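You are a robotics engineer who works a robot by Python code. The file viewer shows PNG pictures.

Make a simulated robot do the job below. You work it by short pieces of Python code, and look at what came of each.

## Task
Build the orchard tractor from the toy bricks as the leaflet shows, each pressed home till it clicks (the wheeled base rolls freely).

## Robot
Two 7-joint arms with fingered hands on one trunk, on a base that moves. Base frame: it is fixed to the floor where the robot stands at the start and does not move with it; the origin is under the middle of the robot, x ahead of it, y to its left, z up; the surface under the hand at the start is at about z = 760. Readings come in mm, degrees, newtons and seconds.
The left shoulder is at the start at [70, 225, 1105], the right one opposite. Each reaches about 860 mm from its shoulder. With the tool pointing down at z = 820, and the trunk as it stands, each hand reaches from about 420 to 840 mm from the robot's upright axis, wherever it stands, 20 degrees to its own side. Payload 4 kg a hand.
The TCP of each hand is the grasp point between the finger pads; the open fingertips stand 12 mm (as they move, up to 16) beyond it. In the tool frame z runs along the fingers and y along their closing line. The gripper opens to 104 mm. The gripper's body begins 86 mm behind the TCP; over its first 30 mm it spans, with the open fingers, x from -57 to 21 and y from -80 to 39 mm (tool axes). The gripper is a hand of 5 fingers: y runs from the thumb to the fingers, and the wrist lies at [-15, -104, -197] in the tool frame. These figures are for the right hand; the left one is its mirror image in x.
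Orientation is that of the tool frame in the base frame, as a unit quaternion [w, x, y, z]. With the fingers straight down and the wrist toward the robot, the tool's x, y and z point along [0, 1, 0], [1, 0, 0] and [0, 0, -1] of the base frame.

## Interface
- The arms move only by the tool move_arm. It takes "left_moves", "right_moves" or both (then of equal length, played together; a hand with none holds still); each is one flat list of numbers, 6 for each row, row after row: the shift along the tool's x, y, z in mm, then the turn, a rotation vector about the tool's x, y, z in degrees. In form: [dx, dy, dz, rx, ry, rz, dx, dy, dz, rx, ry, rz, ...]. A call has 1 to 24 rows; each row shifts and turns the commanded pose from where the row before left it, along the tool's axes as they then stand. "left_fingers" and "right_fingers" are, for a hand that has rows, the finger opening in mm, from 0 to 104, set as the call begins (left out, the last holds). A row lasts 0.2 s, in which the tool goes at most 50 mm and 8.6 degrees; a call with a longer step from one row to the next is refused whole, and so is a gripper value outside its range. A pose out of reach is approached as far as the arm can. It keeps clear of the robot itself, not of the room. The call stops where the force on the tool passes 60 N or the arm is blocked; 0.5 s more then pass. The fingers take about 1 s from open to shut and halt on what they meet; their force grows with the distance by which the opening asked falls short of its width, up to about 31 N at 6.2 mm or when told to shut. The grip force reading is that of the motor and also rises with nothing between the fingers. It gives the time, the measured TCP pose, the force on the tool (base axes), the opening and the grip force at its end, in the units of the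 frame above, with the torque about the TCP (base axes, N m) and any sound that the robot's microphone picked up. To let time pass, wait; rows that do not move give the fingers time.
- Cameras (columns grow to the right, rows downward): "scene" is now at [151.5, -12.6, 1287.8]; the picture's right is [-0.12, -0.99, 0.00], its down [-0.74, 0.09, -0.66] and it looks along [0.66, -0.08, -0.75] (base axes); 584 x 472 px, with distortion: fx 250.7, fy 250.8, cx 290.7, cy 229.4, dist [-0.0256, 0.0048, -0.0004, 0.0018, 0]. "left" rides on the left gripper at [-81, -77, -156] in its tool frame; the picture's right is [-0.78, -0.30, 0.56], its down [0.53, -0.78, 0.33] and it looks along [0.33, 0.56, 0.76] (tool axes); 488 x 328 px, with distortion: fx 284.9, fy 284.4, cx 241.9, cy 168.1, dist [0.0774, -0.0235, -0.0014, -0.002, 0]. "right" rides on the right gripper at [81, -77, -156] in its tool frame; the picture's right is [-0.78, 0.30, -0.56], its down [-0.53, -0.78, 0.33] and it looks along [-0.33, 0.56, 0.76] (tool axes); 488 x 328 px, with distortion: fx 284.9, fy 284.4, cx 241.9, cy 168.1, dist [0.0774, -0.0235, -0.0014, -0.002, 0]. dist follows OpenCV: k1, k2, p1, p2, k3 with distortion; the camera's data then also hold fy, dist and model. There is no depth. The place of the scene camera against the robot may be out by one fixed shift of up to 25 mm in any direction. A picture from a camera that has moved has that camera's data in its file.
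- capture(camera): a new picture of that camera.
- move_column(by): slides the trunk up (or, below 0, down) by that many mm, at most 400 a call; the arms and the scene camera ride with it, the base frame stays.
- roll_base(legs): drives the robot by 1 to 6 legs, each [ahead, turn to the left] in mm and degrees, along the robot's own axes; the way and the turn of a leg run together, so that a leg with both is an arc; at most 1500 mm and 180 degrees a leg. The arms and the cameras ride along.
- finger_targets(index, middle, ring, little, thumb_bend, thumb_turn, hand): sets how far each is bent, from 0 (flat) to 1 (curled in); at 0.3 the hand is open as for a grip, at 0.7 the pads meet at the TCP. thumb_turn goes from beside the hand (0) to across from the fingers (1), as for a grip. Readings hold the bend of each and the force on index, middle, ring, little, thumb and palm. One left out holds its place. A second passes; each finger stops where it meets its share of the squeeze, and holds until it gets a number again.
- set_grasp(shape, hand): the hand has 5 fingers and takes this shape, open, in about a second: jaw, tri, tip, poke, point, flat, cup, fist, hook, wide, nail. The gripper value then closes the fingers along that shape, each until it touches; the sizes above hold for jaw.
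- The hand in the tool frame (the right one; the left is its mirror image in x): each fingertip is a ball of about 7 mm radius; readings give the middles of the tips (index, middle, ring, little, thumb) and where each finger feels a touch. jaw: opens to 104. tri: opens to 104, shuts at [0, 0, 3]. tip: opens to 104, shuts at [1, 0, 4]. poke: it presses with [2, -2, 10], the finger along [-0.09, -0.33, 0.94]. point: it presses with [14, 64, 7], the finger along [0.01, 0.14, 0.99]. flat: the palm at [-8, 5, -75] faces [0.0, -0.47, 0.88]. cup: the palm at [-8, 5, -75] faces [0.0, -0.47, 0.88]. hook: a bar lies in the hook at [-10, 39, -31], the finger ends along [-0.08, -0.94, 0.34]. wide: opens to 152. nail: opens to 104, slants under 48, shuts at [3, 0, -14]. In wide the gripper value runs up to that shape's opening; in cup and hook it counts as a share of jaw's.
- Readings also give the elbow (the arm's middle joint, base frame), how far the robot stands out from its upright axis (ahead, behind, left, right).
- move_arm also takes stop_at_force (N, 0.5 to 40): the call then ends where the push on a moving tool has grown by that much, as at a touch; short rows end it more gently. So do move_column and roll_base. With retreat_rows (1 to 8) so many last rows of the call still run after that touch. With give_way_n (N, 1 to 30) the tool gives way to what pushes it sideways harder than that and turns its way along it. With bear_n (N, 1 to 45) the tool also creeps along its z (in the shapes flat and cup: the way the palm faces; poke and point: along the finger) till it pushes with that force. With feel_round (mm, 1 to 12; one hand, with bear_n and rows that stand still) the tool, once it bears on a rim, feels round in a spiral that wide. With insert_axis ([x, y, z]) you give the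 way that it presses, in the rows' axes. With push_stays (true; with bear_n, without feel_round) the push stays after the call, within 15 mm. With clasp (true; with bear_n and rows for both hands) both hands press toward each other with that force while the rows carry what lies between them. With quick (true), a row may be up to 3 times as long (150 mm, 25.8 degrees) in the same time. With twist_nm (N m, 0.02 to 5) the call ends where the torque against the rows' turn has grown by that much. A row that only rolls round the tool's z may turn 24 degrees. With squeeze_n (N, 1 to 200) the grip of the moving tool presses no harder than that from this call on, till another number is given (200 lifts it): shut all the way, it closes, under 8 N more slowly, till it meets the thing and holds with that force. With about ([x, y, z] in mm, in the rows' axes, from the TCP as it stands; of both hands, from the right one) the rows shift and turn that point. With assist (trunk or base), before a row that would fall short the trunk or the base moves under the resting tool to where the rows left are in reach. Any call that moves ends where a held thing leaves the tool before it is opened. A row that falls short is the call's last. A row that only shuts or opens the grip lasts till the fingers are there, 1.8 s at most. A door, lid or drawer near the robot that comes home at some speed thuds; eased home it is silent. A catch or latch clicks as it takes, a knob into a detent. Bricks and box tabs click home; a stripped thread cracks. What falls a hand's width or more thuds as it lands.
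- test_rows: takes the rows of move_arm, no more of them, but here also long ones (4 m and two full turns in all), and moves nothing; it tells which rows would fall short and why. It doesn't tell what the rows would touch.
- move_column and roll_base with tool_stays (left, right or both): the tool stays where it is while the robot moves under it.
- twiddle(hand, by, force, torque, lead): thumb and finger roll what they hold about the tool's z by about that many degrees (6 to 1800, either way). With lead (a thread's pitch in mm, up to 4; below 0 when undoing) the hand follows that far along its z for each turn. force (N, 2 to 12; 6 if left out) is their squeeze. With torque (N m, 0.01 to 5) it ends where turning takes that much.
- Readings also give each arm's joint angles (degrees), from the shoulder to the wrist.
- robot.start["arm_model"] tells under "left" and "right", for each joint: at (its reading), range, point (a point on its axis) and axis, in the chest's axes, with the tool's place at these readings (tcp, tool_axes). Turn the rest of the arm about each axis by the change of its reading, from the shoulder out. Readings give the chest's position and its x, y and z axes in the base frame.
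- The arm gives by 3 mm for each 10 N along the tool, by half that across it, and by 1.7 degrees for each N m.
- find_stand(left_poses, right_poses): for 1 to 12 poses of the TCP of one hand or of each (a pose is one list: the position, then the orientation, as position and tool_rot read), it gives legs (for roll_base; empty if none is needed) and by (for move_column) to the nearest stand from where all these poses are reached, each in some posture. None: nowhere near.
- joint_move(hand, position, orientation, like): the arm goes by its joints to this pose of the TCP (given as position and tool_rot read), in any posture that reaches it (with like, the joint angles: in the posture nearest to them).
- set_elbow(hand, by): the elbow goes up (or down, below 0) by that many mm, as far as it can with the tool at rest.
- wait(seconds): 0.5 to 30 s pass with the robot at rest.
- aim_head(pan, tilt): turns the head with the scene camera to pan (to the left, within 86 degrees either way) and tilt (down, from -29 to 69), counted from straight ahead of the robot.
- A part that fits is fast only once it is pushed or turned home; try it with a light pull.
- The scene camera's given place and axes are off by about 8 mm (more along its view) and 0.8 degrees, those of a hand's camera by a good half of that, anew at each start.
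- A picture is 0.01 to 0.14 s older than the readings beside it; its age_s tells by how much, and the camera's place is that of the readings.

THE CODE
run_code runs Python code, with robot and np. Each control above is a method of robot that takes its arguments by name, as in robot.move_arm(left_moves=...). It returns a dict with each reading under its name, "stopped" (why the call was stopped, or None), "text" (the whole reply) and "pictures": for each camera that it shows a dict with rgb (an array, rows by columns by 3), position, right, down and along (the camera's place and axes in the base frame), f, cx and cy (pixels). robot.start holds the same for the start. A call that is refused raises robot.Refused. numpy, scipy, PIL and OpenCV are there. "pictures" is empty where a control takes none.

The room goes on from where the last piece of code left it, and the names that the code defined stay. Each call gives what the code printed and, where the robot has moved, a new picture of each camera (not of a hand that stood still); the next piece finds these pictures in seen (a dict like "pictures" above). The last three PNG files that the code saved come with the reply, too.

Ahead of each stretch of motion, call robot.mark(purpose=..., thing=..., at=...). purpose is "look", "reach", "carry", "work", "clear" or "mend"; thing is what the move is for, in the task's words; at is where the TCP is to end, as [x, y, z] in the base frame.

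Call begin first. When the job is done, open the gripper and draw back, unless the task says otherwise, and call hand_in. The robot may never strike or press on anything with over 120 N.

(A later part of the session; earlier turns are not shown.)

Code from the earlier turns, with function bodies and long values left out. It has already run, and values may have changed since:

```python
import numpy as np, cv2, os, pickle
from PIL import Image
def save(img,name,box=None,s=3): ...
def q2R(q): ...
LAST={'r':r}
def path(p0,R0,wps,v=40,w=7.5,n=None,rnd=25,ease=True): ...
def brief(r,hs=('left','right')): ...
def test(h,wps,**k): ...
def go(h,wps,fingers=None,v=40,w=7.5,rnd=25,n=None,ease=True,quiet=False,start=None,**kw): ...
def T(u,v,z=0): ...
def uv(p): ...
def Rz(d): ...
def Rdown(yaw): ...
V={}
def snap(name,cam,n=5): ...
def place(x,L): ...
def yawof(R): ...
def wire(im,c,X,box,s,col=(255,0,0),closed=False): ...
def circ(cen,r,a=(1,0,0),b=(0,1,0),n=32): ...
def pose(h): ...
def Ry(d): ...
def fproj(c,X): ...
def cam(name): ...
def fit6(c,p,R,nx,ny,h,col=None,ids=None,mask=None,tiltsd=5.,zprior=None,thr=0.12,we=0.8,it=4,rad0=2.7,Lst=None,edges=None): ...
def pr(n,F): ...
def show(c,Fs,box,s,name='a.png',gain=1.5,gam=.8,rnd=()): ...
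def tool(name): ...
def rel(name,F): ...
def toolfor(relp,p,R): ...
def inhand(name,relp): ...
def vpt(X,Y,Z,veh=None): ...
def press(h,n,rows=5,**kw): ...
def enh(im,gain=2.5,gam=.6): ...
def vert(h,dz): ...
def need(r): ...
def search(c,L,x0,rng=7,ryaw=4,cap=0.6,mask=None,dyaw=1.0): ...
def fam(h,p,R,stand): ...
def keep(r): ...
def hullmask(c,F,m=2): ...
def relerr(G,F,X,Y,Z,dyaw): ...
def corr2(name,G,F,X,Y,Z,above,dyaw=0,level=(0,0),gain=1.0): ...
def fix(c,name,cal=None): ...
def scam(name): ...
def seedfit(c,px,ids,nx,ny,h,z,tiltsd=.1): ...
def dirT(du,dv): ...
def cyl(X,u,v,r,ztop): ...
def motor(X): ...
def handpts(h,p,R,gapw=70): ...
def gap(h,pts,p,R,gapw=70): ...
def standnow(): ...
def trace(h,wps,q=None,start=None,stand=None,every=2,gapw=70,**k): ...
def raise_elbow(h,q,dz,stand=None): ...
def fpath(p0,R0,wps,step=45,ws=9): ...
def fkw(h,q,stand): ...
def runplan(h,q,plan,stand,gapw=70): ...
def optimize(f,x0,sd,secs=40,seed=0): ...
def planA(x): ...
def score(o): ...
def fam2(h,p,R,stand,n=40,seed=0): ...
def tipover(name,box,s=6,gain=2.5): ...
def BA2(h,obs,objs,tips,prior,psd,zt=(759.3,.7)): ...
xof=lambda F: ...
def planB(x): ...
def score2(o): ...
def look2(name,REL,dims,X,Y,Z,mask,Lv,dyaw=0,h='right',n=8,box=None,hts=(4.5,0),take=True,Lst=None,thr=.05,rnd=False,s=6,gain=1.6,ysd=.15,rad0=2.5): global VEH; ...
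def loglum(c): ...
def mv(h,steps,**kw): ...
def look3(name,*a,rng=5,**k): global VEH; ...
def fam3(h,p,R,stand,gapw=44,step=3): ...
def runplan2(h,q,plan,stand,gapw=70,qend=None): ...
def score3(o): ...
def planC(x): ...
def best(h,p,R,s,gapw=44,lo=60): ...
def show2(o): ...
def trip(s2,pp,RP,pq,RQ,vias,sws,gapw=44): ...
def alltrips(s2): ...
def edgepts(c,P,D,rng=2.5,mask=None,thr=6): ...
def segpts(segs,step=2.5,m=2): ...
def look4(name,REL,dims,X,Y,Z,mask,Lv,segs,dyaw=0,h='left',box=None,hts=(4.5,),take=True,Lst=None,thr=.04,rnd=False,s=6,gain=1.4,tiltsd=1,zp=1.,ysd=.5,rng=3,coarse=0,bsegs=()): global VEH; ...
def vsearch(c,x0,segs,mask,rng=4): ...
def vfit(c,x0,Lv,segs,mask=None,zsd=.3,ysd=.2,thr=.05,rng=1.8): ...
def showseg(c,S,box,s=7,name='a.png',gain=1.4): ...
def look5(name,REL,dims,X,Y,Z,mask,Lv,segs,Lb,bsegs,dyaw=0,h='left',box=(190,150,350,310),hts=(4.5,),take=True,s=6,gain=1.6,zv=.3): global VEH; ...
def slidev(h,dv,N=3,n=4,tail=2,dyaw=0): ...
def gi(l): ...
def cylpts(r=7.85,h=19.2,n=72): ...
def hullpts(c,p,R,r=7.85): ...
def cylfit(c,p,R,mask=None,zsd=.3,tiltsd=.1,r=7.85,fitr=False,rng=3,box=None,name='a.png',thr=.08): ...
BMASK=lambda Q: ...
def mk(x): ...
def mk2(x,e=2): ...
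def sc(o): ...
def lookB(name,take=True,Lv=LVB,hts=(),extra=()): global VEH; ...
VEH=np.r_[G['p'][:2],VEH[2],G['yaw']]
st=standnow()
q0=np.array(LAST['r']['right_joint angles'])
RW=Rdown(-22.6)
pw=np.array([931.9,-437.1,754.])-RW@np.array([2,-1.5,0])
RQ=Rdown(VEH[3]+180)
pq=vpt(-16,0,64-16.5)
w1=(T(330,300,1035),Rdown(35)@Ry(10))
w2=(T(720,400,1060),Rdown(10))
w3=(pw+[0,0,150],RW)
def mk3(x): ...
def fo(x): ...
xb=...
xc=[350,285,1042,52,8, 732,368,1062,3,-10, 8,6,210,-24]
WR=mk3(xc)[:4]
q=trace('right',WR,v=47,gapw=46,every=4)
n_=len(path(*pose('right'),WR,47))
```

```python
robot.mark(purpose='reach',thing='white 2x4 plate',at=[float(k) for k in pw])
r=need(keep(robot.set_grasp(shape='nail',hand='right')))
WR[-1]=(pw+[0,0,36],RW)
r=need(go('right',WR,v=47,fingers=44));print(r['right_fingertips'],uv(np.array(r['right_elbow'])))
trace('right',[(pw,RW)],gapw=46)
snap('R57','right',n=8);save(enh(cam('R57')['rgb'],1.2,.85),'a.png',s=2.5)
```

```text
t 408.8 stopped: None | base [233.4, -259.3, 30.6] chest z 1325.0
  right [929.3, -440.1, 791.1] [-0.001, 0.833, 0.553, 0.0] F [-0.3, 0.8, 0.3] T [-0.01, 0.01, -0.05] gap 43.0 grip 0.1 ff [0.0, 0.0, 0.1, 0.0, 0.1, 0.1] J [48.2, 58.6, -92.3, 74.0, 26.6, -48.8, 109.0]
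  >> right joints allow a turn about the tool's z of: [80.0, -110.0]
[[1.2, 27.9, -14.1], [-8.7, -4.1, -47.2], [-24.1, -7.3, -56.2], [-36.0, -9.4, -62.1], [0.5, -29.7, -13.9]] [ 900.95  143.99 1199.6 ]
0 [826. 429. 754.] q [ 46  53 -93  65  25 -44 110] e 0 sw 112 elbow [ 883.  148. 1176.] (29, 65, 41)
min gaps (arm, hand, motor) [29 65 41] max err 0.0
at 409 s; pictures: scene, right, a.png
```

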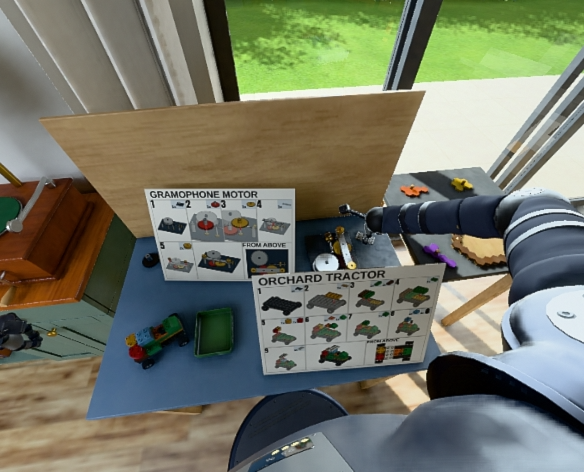

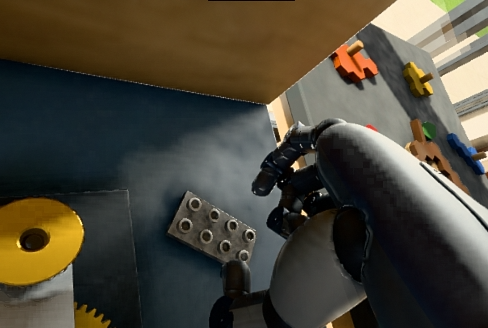

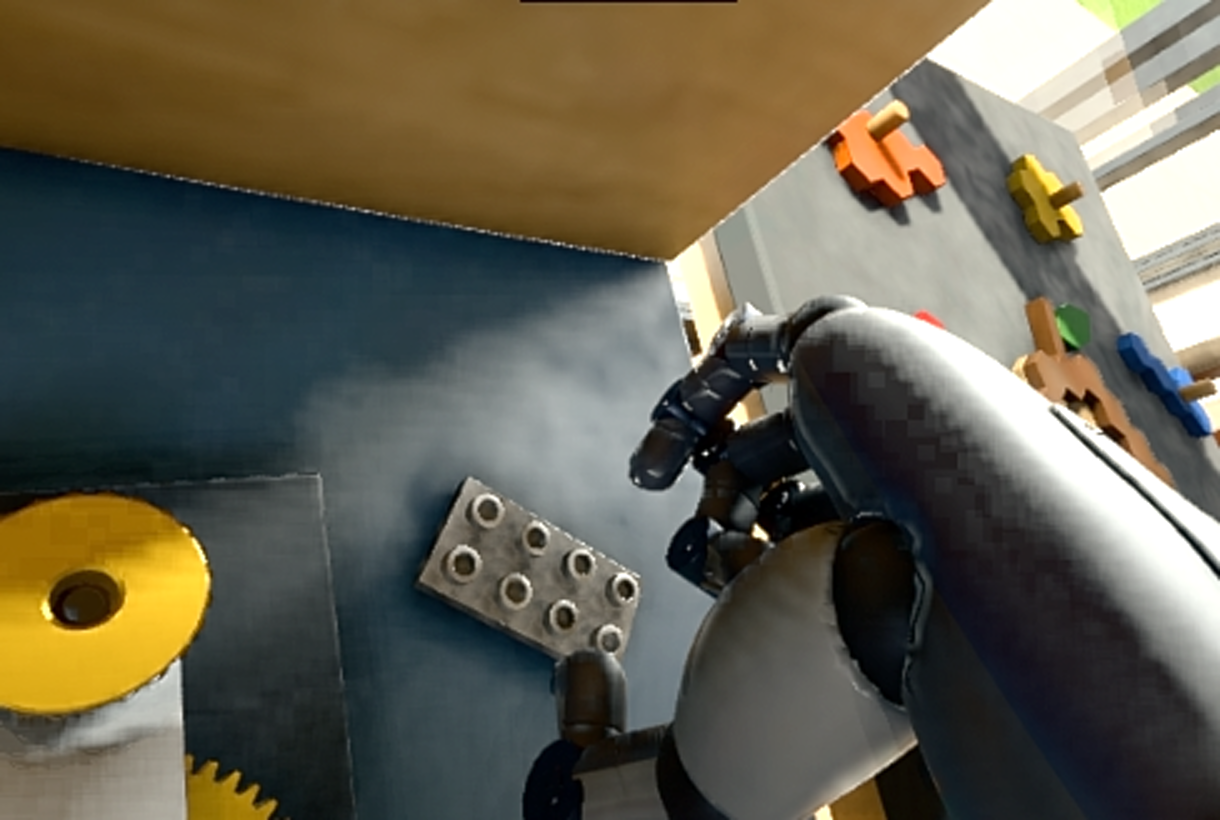

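```python
c=cam('R57');px=np.array([(487,510),(536,539),(581,564),(623,589),(463,564),(515,591),(563,617),(608,640)])/2.5-.3
ids=[(3,0),(2,0),(1,0),(0,0),(3,1),(2,1),(1,1),(0,1)]
FW=seedfit(c,px,ids,4,2,6.4,770.9);pr('white',FW);print(rel('R57',FW)[0],yawof(tool('R57')[1]))
show(c,[FW],np.array([150,160,300,300]),7,'a.png',gain=1.3)
```

```text
white p [ 931.92 -437.83  771.03] yaw 68.13 tilt [-0.  0.] studs 8 edge 0 rms 0.10 sd [0.14 0.33 0.56 0.1  0.1  0.2 ]
[ 3.23  1.09 19.15] -22.912381994540628
at 409 s; pictures: a.png
```

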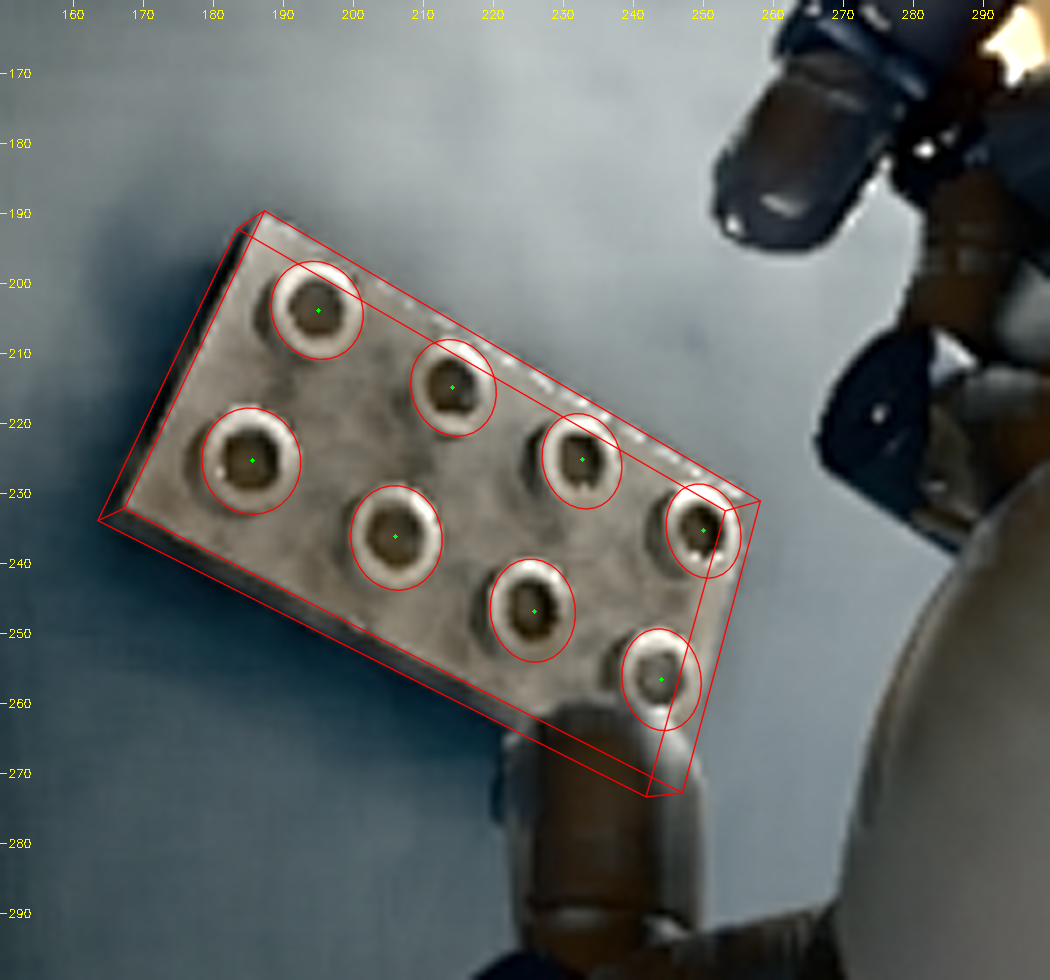

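```python
for k in V:
    if V[k][1]=='left' and V[k][2].get('left_shape')=='nail':
        r=V[k][2];print(k,r['t'],r['left_position'],'gap',r['left_finger_gap'],'grip',r['left_gripper_force'],r['left_fingertips'][0],r['left_fingertips'][4],[t for t in (r.get('left_touch') or []) if t],'Fz',r['left_wrist_force'][2])
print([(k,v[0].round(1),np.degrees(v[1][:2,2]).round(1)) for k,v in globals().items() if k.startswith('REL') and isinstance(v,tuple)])
```

```text
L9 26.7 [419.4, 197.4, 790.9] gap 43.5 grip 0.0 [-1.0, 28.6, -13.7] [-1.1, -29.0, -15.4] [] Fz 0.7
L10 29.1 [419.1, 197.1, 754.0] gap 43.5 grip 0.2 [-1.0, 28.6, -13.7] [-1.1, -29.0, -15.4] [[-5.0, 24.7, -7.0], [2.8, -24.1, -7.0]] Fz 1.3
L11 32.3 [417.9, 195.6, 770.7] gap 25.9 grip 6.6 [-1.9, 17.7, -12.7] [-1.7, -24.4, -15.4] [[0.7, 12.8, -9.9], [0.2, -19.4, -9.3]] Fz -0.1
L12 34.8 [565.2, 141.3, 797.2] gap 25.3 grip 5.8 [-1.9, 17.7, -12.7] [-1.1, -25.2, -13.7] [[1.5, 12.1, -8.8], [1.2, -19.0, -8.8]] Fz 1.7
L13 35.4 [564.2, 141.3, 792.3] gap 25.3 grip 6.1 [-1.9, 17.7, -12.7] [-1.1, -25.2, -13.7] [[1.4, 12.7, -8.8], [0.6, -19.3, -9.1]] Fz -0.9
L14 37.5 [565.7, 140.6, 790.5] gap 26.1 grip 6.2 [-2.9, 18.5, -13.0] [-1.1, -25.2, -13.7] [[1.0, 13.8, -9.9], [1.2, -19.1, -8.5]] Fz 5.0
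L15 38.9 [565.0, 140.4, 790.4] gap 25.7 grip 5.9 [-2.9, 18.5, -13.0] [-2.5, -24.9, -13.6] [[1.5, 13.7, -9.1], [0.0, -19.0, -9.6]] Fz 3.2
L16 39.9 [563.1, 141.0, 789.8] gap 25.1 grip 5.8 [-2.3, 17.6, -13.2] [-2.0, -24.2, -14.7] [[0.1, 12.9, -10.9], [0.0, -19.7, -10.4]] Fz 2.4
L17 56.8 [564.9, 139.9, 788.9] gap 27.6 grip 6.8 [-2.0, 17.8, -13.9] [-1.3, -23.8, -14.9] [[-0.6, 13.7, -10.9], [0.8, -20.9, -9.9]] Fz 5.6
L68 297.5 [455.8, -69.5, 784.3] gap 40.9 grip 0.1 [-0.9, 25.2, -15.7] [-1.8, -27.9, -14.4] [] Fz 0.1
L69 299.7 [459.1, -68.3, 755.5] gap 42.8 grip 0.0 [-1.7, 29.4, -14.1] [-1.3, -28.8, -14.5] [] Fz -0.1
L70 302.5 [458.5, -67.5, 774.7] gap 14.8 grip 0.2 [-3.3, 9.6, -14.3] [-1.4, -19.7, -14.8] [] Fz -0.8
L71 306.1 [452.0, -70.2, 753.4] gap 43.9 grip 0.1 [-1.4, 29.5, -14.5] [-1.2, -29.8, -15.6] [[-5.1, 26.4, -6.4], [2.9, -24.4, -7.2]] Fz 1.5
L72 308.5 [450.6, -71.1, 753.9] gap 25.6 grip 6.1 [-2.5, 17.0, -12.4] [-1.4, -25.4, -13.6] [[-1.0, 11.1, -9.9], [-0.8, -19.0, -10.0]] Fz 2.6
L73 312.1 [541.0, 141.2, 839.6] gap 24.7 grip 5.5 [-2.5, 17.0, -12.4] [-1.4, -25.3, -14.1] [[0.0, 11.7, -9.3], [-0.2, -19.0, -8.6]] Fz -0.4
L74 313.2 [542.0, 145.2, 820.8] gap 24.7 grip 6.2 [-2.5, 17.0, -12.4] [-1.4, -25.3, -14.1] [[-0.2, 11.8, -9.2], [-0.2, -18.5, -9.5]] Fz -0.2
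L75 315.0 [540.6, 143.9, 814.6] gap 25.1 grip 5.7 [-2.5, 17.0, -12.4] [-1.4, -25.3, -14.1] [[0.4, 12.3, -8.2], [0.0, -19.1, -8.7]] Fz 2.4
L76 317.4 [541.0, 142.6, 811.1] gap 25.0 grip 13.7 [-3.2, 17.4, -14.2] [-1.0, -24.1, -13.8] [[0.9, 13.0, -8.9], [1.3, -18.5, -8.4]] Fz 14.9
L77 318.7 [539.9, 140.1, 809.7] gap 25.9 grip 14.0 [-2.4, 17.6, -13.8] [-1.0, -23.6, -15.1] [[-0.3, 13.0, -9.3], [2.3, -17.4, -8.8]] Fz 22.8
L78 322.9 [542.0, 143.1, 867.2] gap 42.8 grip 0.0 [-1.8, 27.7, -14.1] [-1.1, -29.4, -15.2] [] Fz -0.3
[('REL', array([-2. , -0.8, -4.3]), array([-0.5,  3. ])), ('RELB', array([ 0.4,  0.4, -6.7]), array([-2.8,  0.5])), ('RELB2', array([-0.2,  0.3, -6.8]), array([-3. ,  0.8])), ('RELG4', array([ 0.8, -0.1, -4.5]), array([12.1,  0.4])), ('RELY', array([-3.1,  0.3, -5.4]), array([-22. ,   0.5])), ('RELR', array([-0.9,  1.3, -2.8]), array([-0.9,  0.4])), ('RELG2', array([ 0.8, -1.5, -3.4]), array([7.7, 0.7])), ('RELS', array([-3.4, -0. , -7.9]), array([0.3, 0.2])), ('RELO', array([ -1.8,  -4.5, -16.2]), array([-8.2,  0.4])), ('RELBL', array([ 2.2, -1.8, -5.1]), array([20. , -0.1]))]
at 409 s; pictures: none, as the robot has not moved
```

```python
RW=Rdown(FW['yaw']-90);pw=np.r_[FW['p'][:2],757.]-RW@np.array([-0.5,-1.3,0]);print(pw)
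r=need(go('right',[(pw+[0,0,15],RW),(pw,RW)],n=4,rnd=5,start=tool('R57')));print(r['right_fingertips'],r.get('right_touch'))
snap('R58','right',n=8);c=cam('R58');RMN=lambda Q:(Q[:,0]>268)|((Q[:,1]>258)&(Q[:,0]>218))|((Q[:,1]<198)&(Q[:,0]>248))
F=fit6(c,FW['p'],FW['R'],4,2,6.4,tiltsd=.1,zprior=(770.9,1.5),mask=RMN,thr=.05);pr('white',F);print(rel('R58',F)[0],F['yaw']-90-yawof(tool('R58')[1]))
show(c,[F],np.array([160,150,310,300]),7,'a.png',gain=1.3)
```

```text
[ 933.31 -437.85  757.  ]
t 410.0 stopped: None | base [233.4, -259.3, 30.6] chest z 1325.0
  right [934.0, -436.4, 755.9] [-0.002, 0.829, 0.56, 0.001] F [0.3, -0.3, -0.1] T [0.01, 0.02, 0.02] gap 43.0 grip 0.0 ff [0.0, 0.0, 0.0, 0.1, 0.1, 0.0] J [45.6, 53.4, -92.0, 65.2, 25.5, -44.1, 108.9]
  >> right joints allow a turn about the tool's z of: [70.0, -90.0]
[[1.2, 27.9, -14.1], [-8.7, -4.1, -47.2], [-24.1, -7.3, -56.2], [-36.0, -9.4, -62.1], [0.5, -29.7, -13.9]] None
white p [ 932.08 -436.97  768.55] yaw 67.87 tilt [-0. -0.] studs 6 edge 0 rms 0.16 sd [0.18 0.45 0.65 0.1  0.1  0.32]
[ -1.76  -2.42 -12.79] -0.18324463399150304
at 410 s; pictures: scene, right, a.png
```

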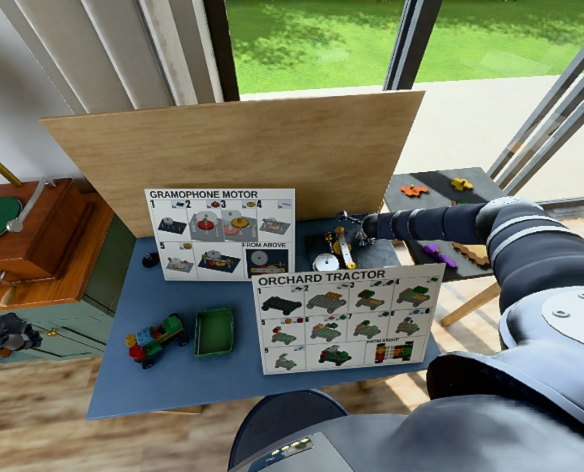

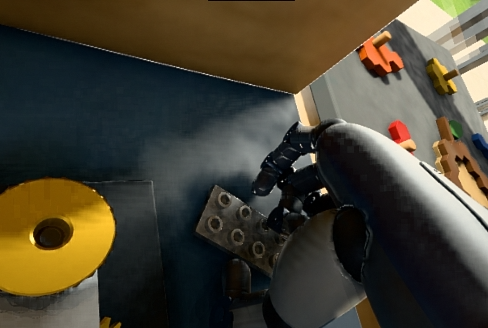

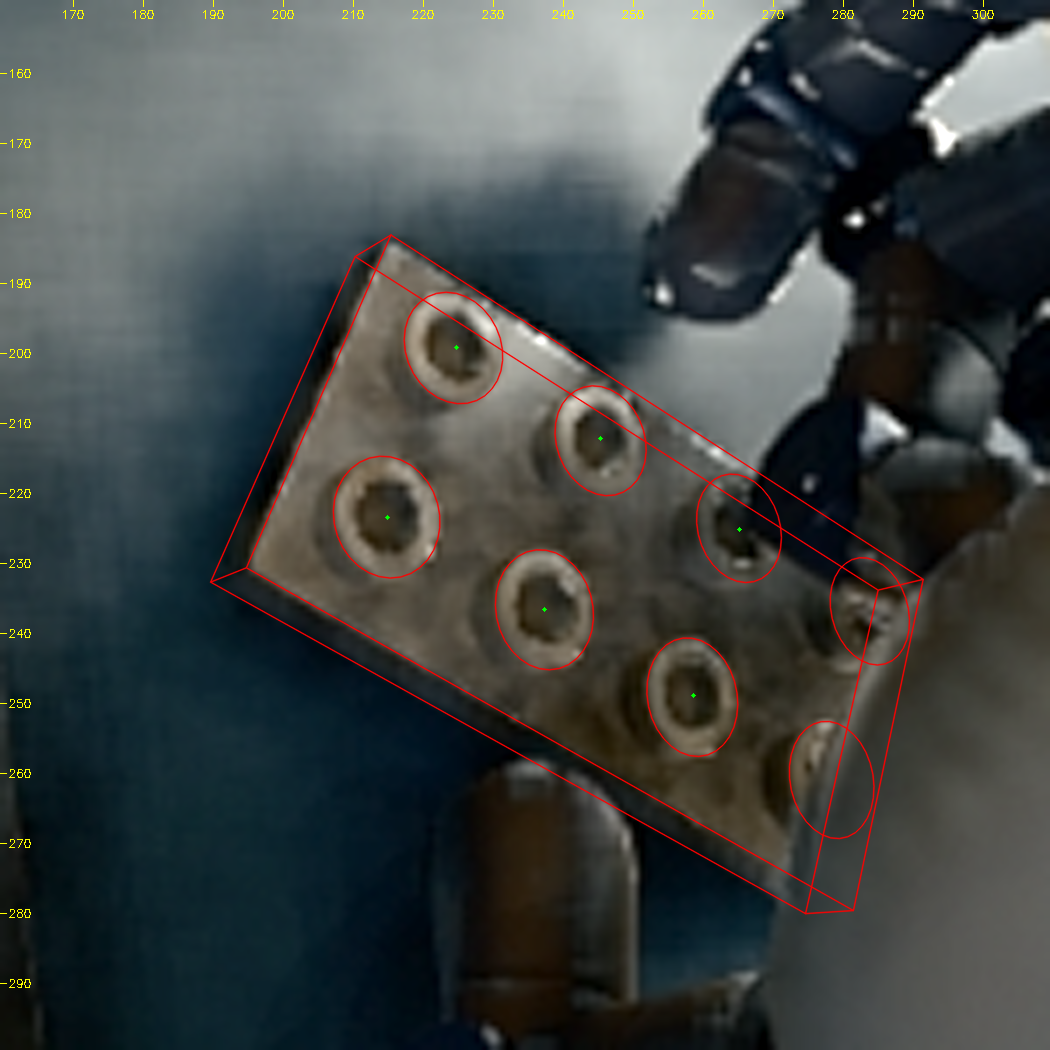

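```python
R_=q2R(LAST['r']['right_tool_rot']);ax=[float(k) for k in R_.T@[0,0,-1]]
r=need(keep(robot.move_arm(right_moves=[-.4,-1,0,0,0,0]+[0]*6*4,bear_n=3,insert_axis=ax)));brief(r,('right',));print(r['right_fingertips'],r.get('right_touch'))
if r['right_wrist_force'][2]<1.2 and not r.get('right_touch'):r=need(press('right',3,rows=3))
r=need(press('right',3,rows=10,right_fingers=0,squeeze_n=6))
snap('R59','right',n=8);c=cam('R59');RMN=lambda Q:(Q[:,0]>264)|((Q[:,1]>252)&(Q[:,0]>215))|((Q[:,1]<208)&(Q[:,0]>248))
F=fit6(c,F['p'],F['R'],4,2,6.4,tiltsd=2,zprior=(770.5,1.5),mask=RMN,thr=.05);pr('white',F);print(rel('R59',F)[0],F['yaw']-90-yawof(tool('R59')[1]))
show(c,[F],np.array([160,150,310,300]),7,'a.png',gain=1.3)
```

```text
t 411.5 stopped: None | base [233.4, -259.3, 30.6] chest z 1325.7
  right [933.0, -437.3, 752.9] [0.0, 0.829, 0.559, 0.002] F [-1.3, 0.1, 2.7] T [-0.02, -0.1, 0.0] gap 43.9 grip 0.1 ff [2.1, 0.0, 0.0, 0.0, 0.1, 0.0] J [45.1, 53.1, -91.9, 64.7, 25.0, -43.9, 109.4]
  >> right joints allow a turn about the tool's z of: [70.0, -90.0]
[[1.2, 27.9, -14.1], [-8.7, -4.1, -47.2], [-24.1, -7.3, -56.2], [-36.0, -9.4, -62.1], [1.3, -30.4, -14.8]] [[4.8, 26.2, -6.2], None, None, None, None]
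t 413.9 stopped: None | base [233.4, -259.3, 30.6] chest z 1325.7
  right [932.7, -437.7, 752.9] [-0.002, 0.829, 0.56, 0.001] F [-0.9, 0.3, 2.9] T [0.01, 0.02, 0.01] gap 26.1 grip 5.9 ff [8.2, 0.0, 0.0, 0.1, 8.7, 0.0] J [45.1, 53.1, -91.8, 64.8, 25.1, -43.8, 109.2]
  >> right joints allow a turn about the tool's z of: [70.0, -90.0]
[[3.0, 17.6, -13.4], [-9.0, -4.5, -56.1], [-24.3, -6.1, -63.8], [-36.1, -7.6, -68.9], [2.1, -24.8, -16.0]] [[1.3, 12.3, -10.1], None, None, None, [-0.3, -18.9, -9.7]]
white p [ 932.08 -436.97  770.5 ] yaw 67.87 tilt [-0. -0.] studs 0 edge 0 rms 0.00 sd [100.  100.    1.5   2.    2.  100. ]
[  0.29  -0.65 -17.47] -0.1747720306774596
at 414 s; pictures: scene, right, a.png
```

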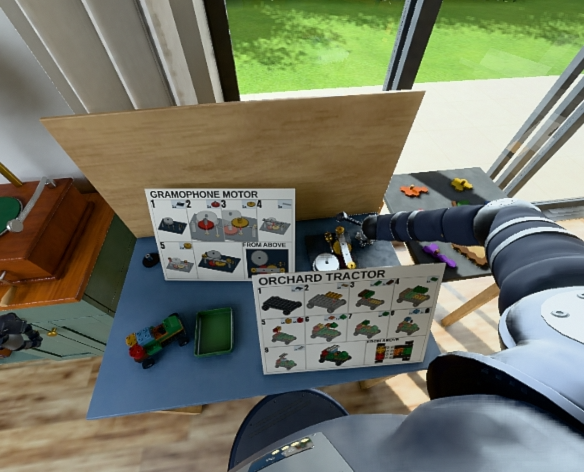

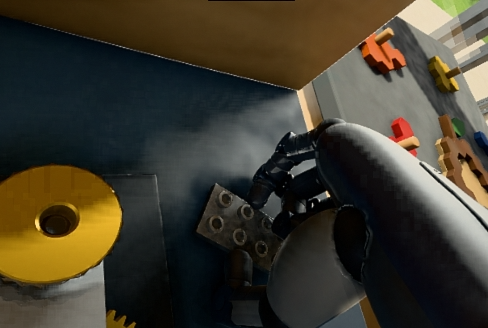

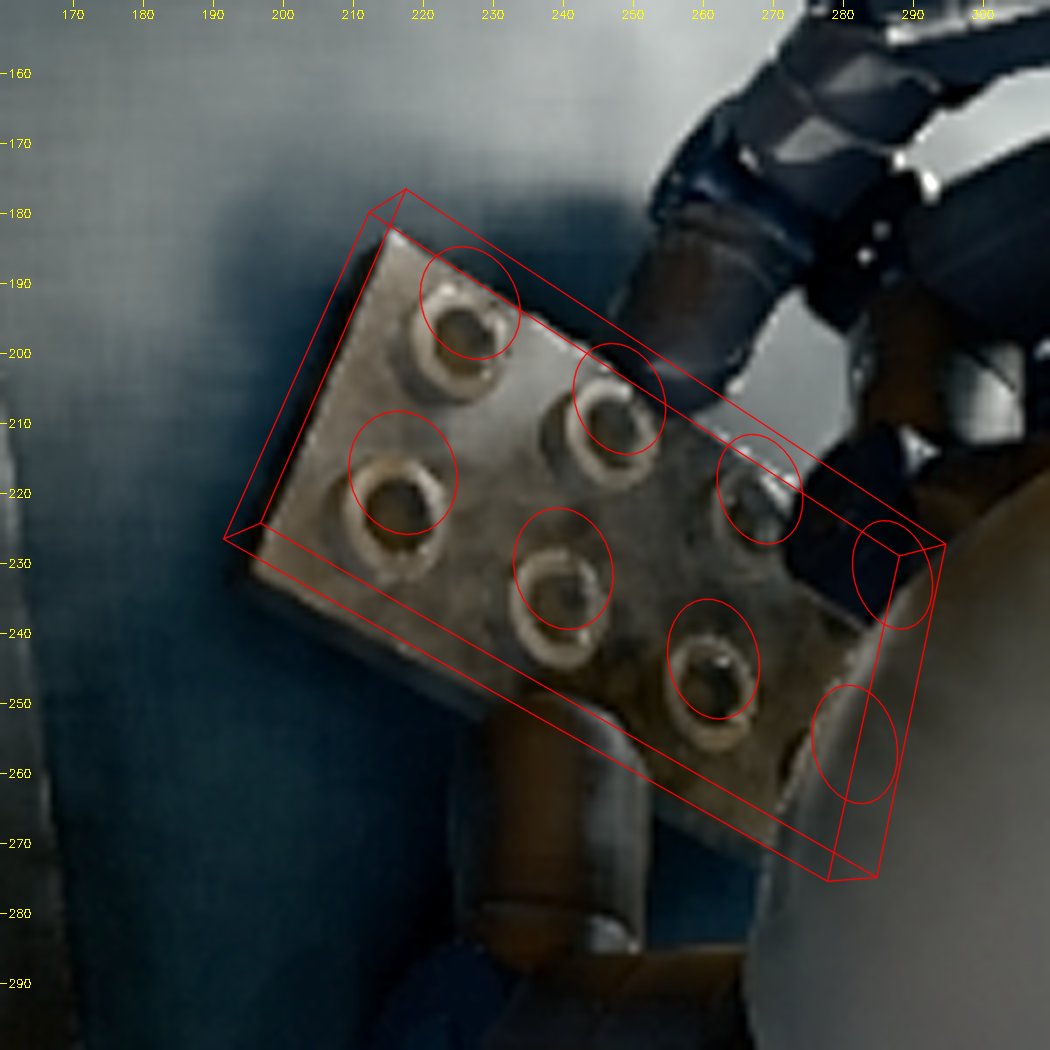

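```python
p,R=tool('R59');F=fit6(c,F['p']+R@np.array([0,-3,0]),F['R'],4,2,6.4,tiltsd=2,zprior=(770,2),mask=RMN,thr=.05);pr('white',F);RELW=rel('R59',F);print(RELW[0])
robot.mark(purpose='carry',thing='white 2x4 plate',at=[float(k) for k in pq])
r=need(keep(robot.move_arm(right_moves=vert('right',5)+vert('right',8)*3)));brief(r,('right',));print(r['right_fingertips'],r.get('right_touch'))
snap('R60','right',n=8);c=cam('R60');pi,Ri=inhand('R60',RELW)
F=fit6(c,pi,Ri,4,2,6.4,tiltsd=6,zprior=(pi[2],2),mask=RMN,thr=.05);pr('white',F);print(rel('R60',F)[0],F['yaw']-90-yawof(tool('R60')[1]))
show(c,[F],np.array([160,150,310,300]),7,'a.png',gain=1.3)
```

```text
white p [ 929.32 -436.91  769.68] yaw 69.10 tilt [ 0.17 -0.45] studs 5 edge 0 rms 0.12 sd [0.2  0.53 0.73 0.93 0.91 0.42]
[ -0.68  -3.23 -16.65]
t 415.1 stopped: None | base [233.4, -259.3, 30.6] chest z 1325.7
  right [933.0, -437.4, 782.6] [-0.002, 0.829, 0.56, 0.001] F [0.0, 0.1, -0.1] T [-0.01, -0.01, 0.01] gap 25.6 grip 5.9 ff [6.3, 0.1, 0.1, 0.0, 6.4, 0.0] J [46.8, 57.3, -90.7, 71.8, 26.1, -47.7, 107.6]
  >> right joints allow a turn about the tool's z of: [80.0, -100.0]
[[3.4, 17.7, -13.1], [-8.5, -3.5, -59.2], [-24.7, -5.2, -65.3], [-36.5, -4.7, -70.5], [1.6, -24.8, -14.1]] [[-0.4, 13.6, -8.1], None, None, None, [0.3, -19.2, -9.1]]
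white p [ 929.72 -435.98  797.99] yaw 68.91 tilt [1.   3.87] studs 5 edge 0 rms 0.12 sd [0.22 0.54 0.76 1.14 1.03 0.48]
[  0.04  -3.36 -15.78] 0.8942047688575805
at 415 s; pictures: scene, right, a.png
```

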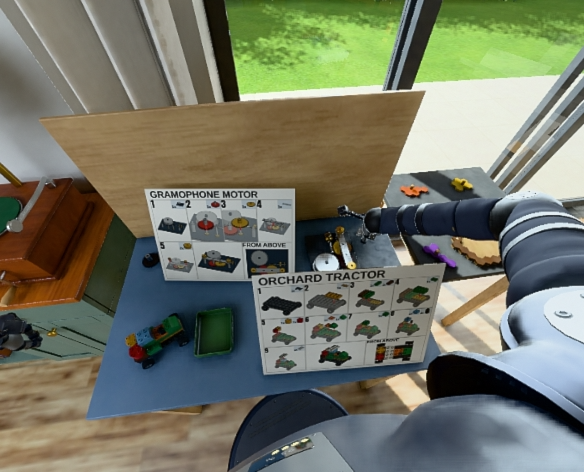

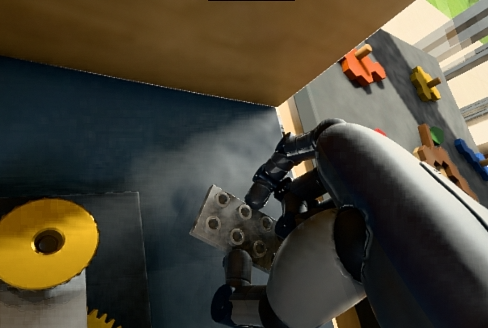

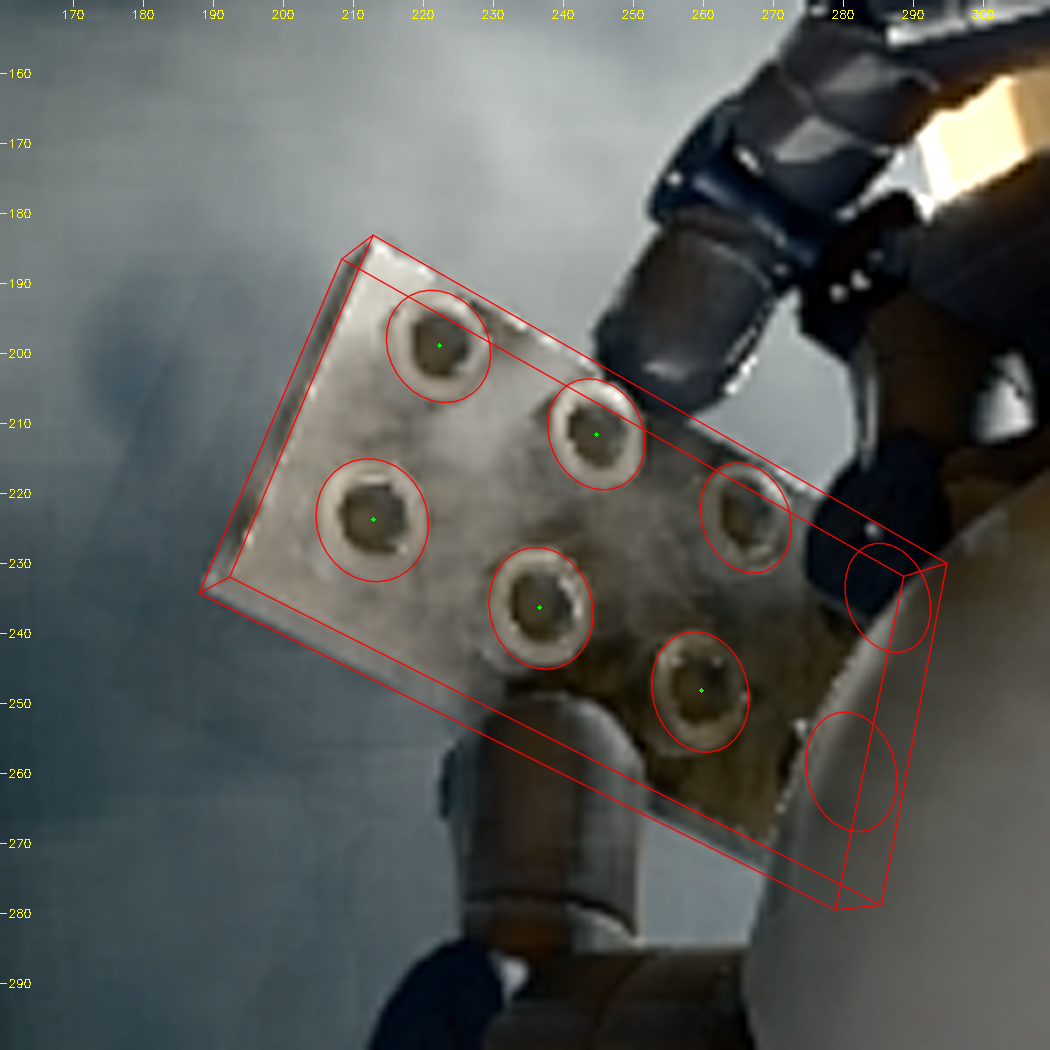

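```python
RELW=rel('R60',F);RELW0=(RELW[0],tool('R60')[1].T@Rz(F['yaw']))
seat=toolfor(RELW0,vpt(-16,0,64),Rz(VEH[3]-90));print(seat[0],yawof(seat[1]))
p0,R0=pose('right')
for ys in ((-15,20,85),(-10,30,95),(-5,40,100)):
    WR=[(p0+[-5,5,130],Rdown(ys[0])),(T(720,385,1050),Rdown(ys[1])),(T(340,295,1025),Rdown(ys[2])),(seat[0]+[0,0,65],seat[1]),(seat[0]+[0,0,36],seat[1])]
    print(ys,len(path(p0,R0,WR,47,8.2)));q=trace('right',WR,v=47,w=8.2,gapw=34,every=0);q=trace('right',[seat],q=q,gapw=34,every=5)
    t=test('right',WR+[seat,(seat[0]-[0,0,5],seat[1])])
```

```text
[514.52 170.32 843.52] 129.2171791121132
(-15, 20, 85) 23
min gaps (arm, hand, motor) [52 60 55] max err 0.3
0 [138. 157. 844.] q [ 56 -16 -90  39  93 -45 -56] e 0 sw 69 elbow [ 504.  138. 1151.] (43, 169, 414)
min gaps (arm, hand, motor) [ 43 169 414] max err 0.0
every row is in reach
right fingertips at the last pose, as now bent (base frame): [[497.0, 180.0, 849.0], [520.0, 172.0, 895.0], [534.0, 181.0, 901.0], [543.0, 188.0, 906.0], [525.0, 148.0, 850.0]]
(-10, 30, 95) 24
min gaps (arm, hand, motor) [52 62 56] max err 0.3
0 [138. 157. 844.] q [ 56 -16 -90  39  93 -46 -56] e 0 sw 68 elbow [ 505.  138. 1150.] (43, 169, 414)
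min gaps (arm, hand, motor) [ 43 169 414] max err 0.0
every row is in reach
right fingertips at the last pose, as now bent (base frame): [[497.0, 180.0, 849.0], [520.0, 172.0, 895.0], [534.0, 181.0, 901.0], [543.0, 188.0, 906.0], [525.0, 148.0, 850.0]]
(-5, 40, 100) 24
min gaps (arm, hand, motor) [52 62 56] max err 0.3
0 [138. 157. 844.] q [ 56 -16 -90  39  93 -45 -56] e 0 sw 68 elbow [ 505.  138. 1151.] (43, 169, 414)
min gaps (arm, hand, motor) [ 43 169 414] max err 0.0
every row is in reach
right fingertips at the last pose, as now bent (base frame): [[497.0, 180.0, 849.0], [520.0, 172.0, 895.0], [534.0, 181.0, 901.0], [543.0, 188.0, 906.0], [525.0, 148.0, 850.0]]
at 415 s; pictures: scene
```

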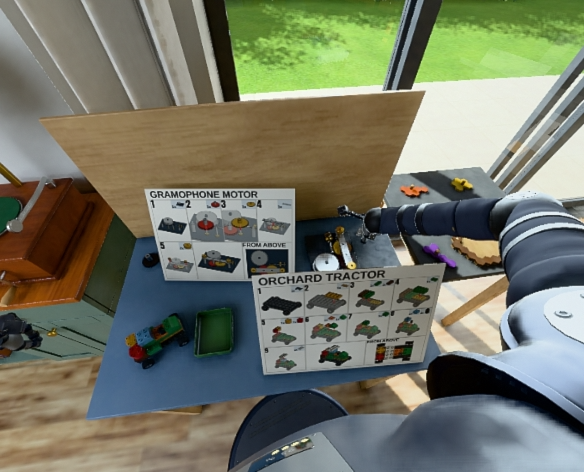

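```python
ys=(-15,20,85)
WR=[(p0+[-5,5,130],Rdown(ys[0])),(T(720,385,1050),Rdown(ys[1])),(T(340,295,1025),Rdown(ys[2])),(seat[0]+[0,0,65],seat[1]),(seat[0]+[0,0,36],seat[1])]
r=need(go('right',WR,v=47,w=8.2,n=24));print(r['right_fingertips'],r.get('right_touch'))
snap('R61','right',n=8);save(enh(cam('R61')['rgb'],1.5,.75),'a.png',s=2.5)
```

```text
t 420.5 stopped: None | base [233.4, -259.3, 30.6] chest z 1325.9
  right [512.3, 168.0, 878.1] [-0.004, -0.34, 0.941, -0.002] F [-0.2, 0.2, 0.5] T [0.01, -0.03, 0.03] gap 25.4 grip 5.9 ff [5.8, 0.0, 0.0, 0.0, 6.0, 0.1] J [59.2, -12.3, -90.5, 49.1, 90.2, -47.2, -47.7]
  >> right joints allow a turn about the tool's z of: [20.0, -10.0]
[[3.3, 17.4, -13.6], [-8.5, -3.5, -59.2], [-24.6, -4.3, -64.8], [-36.5, -4.7, -70.5], [1.6, -24.8, -14.1]] [[-1.0, 11.8, -9.3], None, None, None, [-1.6, -19.1, -7.9]]
at 421 s; pictures: scene, right, a.png
```

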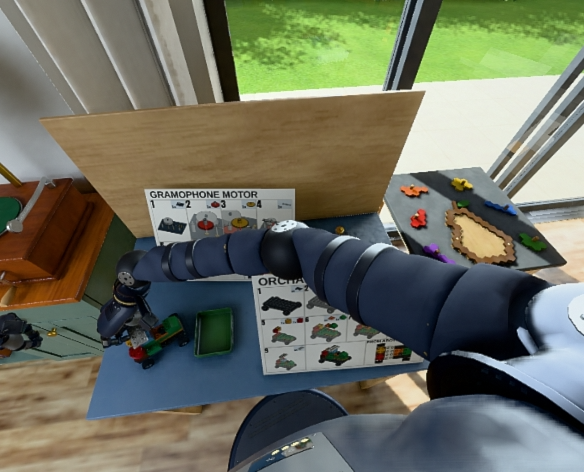

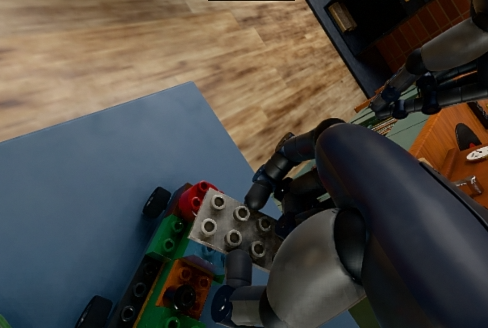

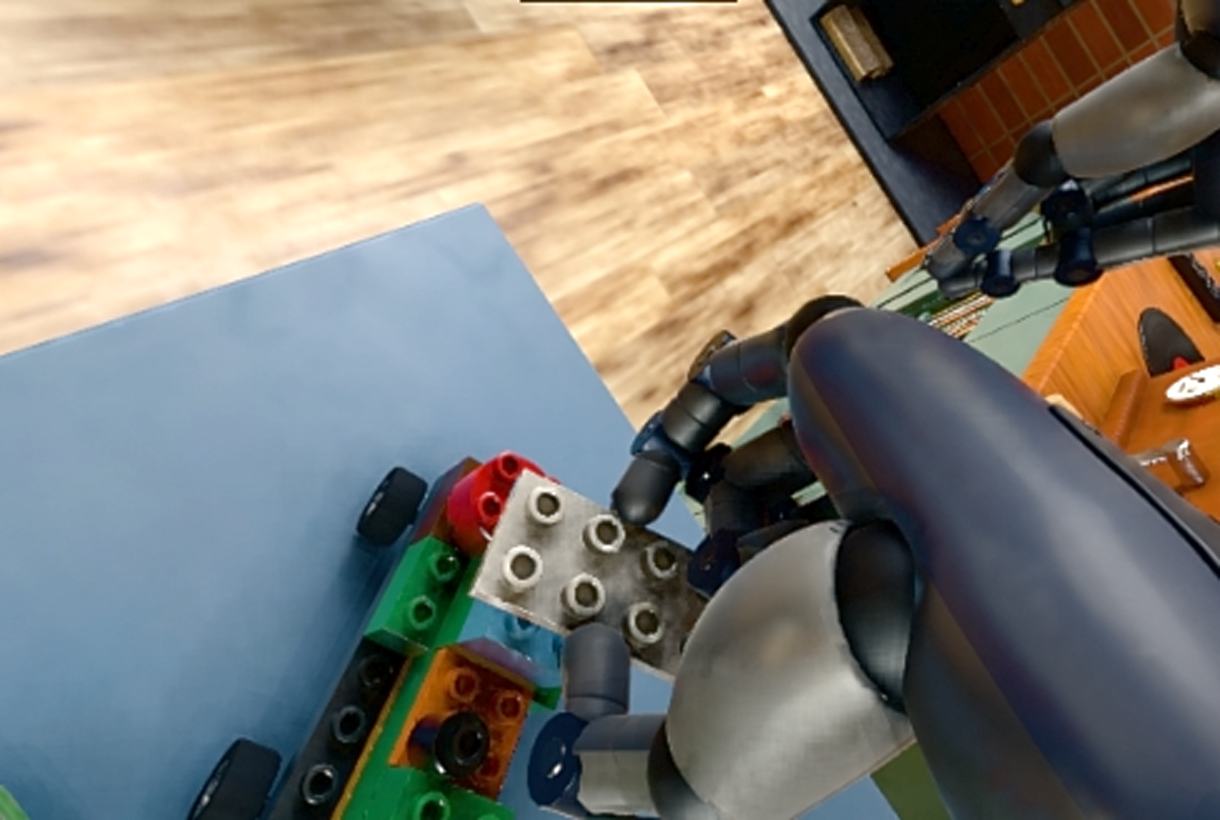

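```python
LVW=np.array([(-24,-24,19.2),(-8,-24,19.2),(8,-24,0),(24,-24,0),(40,-24,0),(8,-8,32),(8,8,32),(24,-8,51.2),(40,-8,44.8),(-56,-24,38.4),(-40,-24,38.4),(-8,-8,57.6)],float)
def lookW(name,take=True,hts=(),Lv=None,rng=4):
    global VEH
    if take:snap(name,'right',n=8)
    c=cam(name);pi,Ri=inhand(name,RELW)
    F=fit6(c,pi,Ri,4,2,6.4,tiltsd=6,zprior=(pi[2],2),mask=RMN,thr=.05);m2=hullmask(c,F)
    L=np.array(LVW if Lv is None else Lv,float);U=fproj(c,place(VEH,L));ok=~(m2(U)|RMN(U))&(U[:,1]<322);L=L[ok]
    x,s_=search(c,L,VEH,rng=rng,ryaw=2);G=fit6(c,x[:3],Rz(x[3]),8,4,9.6,Lst=L,thr=.05,tiltsd=.3,rad0=2.0);pr('veh',G);VEH=np.r_[G['p'][:2],VEH[2],G['yaw']]
    e=relerr(G,F,-16,0,57.6,-90);print('FREE',e[0],'yaw %.2f'%e[1],'tilt',e[2],'n',F['ns'],'rms %.2f'%F['rs'],'rel',rel(name,F)[0],'| by hand pose %.1f'%relerr(G,dict(F,p=pi,R=Ri),-16,0,57.6,-90)[0][2]);Fs={}
    for ht in hts:
        q=G['p']+G['R']@[-16,0,64+ht];Fh=fit6(c,F['p'],F['R'],4,2,6.4,mask=RMN,tiltsd=3,thr=.05,rad0=2.0,zprior=(q[2],.05),it=2);Fs[ht]=Fh
        eh=relerr(G,Fh,-16,0,57.6,-90);print('  if at %.1f:'%ht,eh[0],'yaw %.2f'%eh[1],'tilt',eh[2],'rms %.2f'%Fh['rs'])
    box=np.array([100,160,300,328]);im=show(c,[F],box,6,None,gain=1.8,gam=.65)
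    for l in L:wire(im,c,G['p']+circ(l,4.8)@G['R'].T,box,6,(0,255,255))
    for u in G['Us']:cv2.circle(im,tuple(np.round((u-box[:2]+.5)*6).astype(int).tolist()),2,(0,255,0),-1)
    Image.fromarray(im).save('a.png');return F,G,Fs
F,G,Fs=lookW('R61',take=False,hts=(35,))
```

```text
veh p [526.2  156.25 795.06] yaw -49.86 tilt [ 0.48 -0.11] studs 9 edge 0 rms 0.27 sd [0.15 0.2  0.53 0.2  0.26 0.19]
FREE [ 0.56 -3.01 32.46] yaw 0.82 tilt [  1.9  -10.52] n 5 rms 0.08 rel [  0.31  -3.59 -14.44] | by hand pose 33.6
  if at 35.0: [ 2.01 -4.88 35.1 ] yaw 1.38 tilt [ 1.14 -8.54] rms 0.34
at 421 s; pictures: a.png
```

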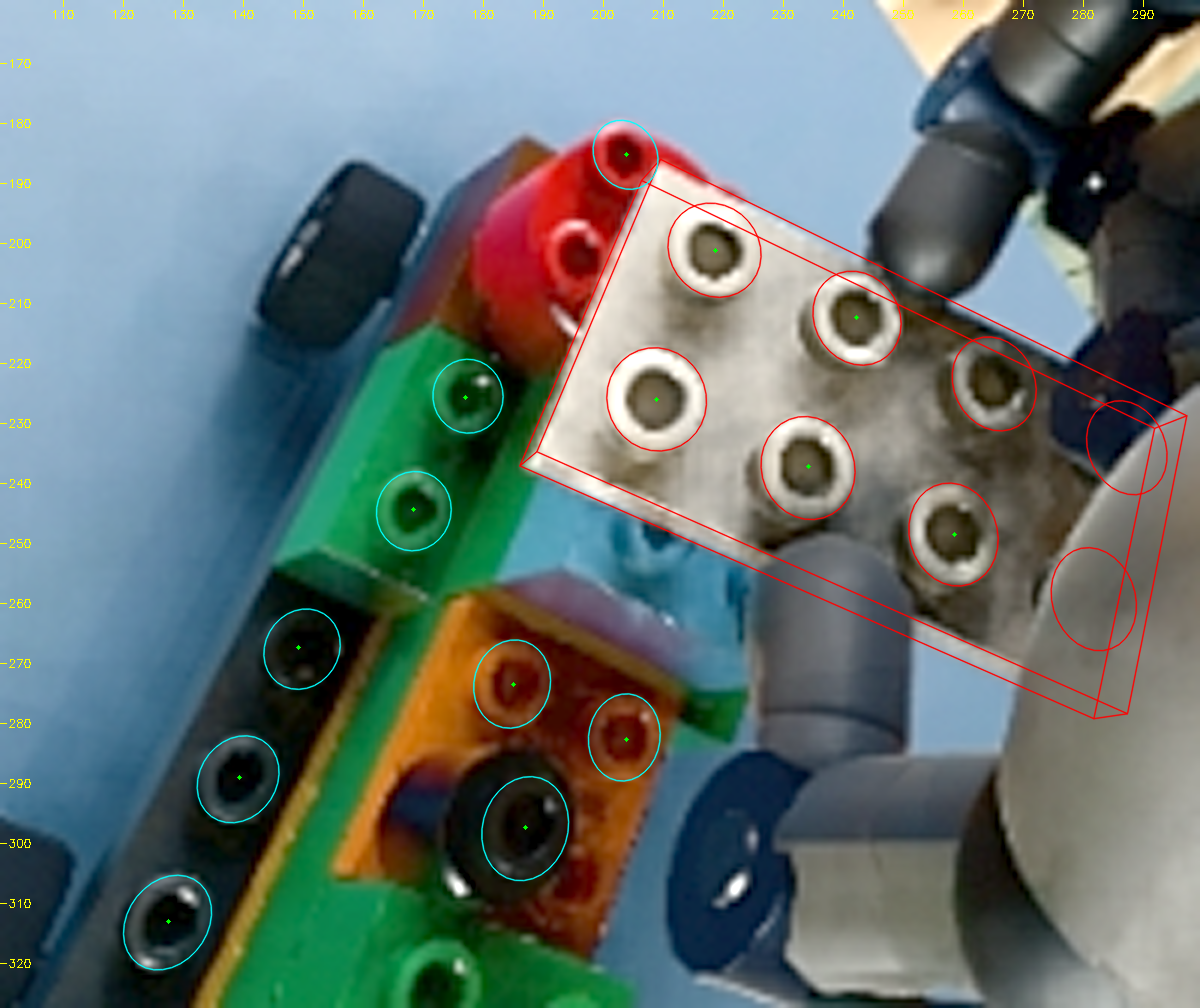

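```python
RELW=rel('R61',F);RELW=(RELW[0]+[0.3,-.3,-.5],RELW[1]);F['p']=inhand('R61',RELW)[0]
st_,tg=corr2('R61',G,F,-16,0,57.6,12,dyaw=-90);print(Rz(-VEH[3])@(tg[0]-st_[0]))
r=need(go('right',[tg],start=st_,n=3))
F,G,Fs=lookW('R62',hts=(11,))
```

```text
[ -0.87   3.36 -20.97]
t 421.5 stopped: None | base [233.4, -259.3, 30.6] chest z 1325.9
  right [513.0, 170.7, 857.1] [-0.004, -0.332, 0.943, -0.003] F [-0.1, -0.1, -0.2] T [-0.03, 0.04, -0.02] gap 25.4 grip 6.5 ff [5.8, 0.0, 0.0, 0.0, 6.0, 0.1] J [56.8, -14.6, -89.7, 43.2, 90.6, -46.3, -51.7]
  >> right joints allow a turn about the tool's z of: [10.0, 0.0]
veh p [526.42 154.82 796.35] yaw -49.99 tilt [-0.01 -0.21] studs 8 edge 0 rms 0.21 sd [0.13 0.29 0.53 0.25 0.23 0.2 ]
FREE [-1.19  1.57 10.89] yaw 0.09 tilt [  2.33 -10.28] n 5 rms 0.09 rel [  0.26  -3.55 -14.34] | by hand pose 11.5
  if at 11.0: [-1.04  1.37 11.18] yaw 0.15 tilt [  2.27 -10.08] rms 0.10
at 422 s; pictures: scene, right, a.png
```

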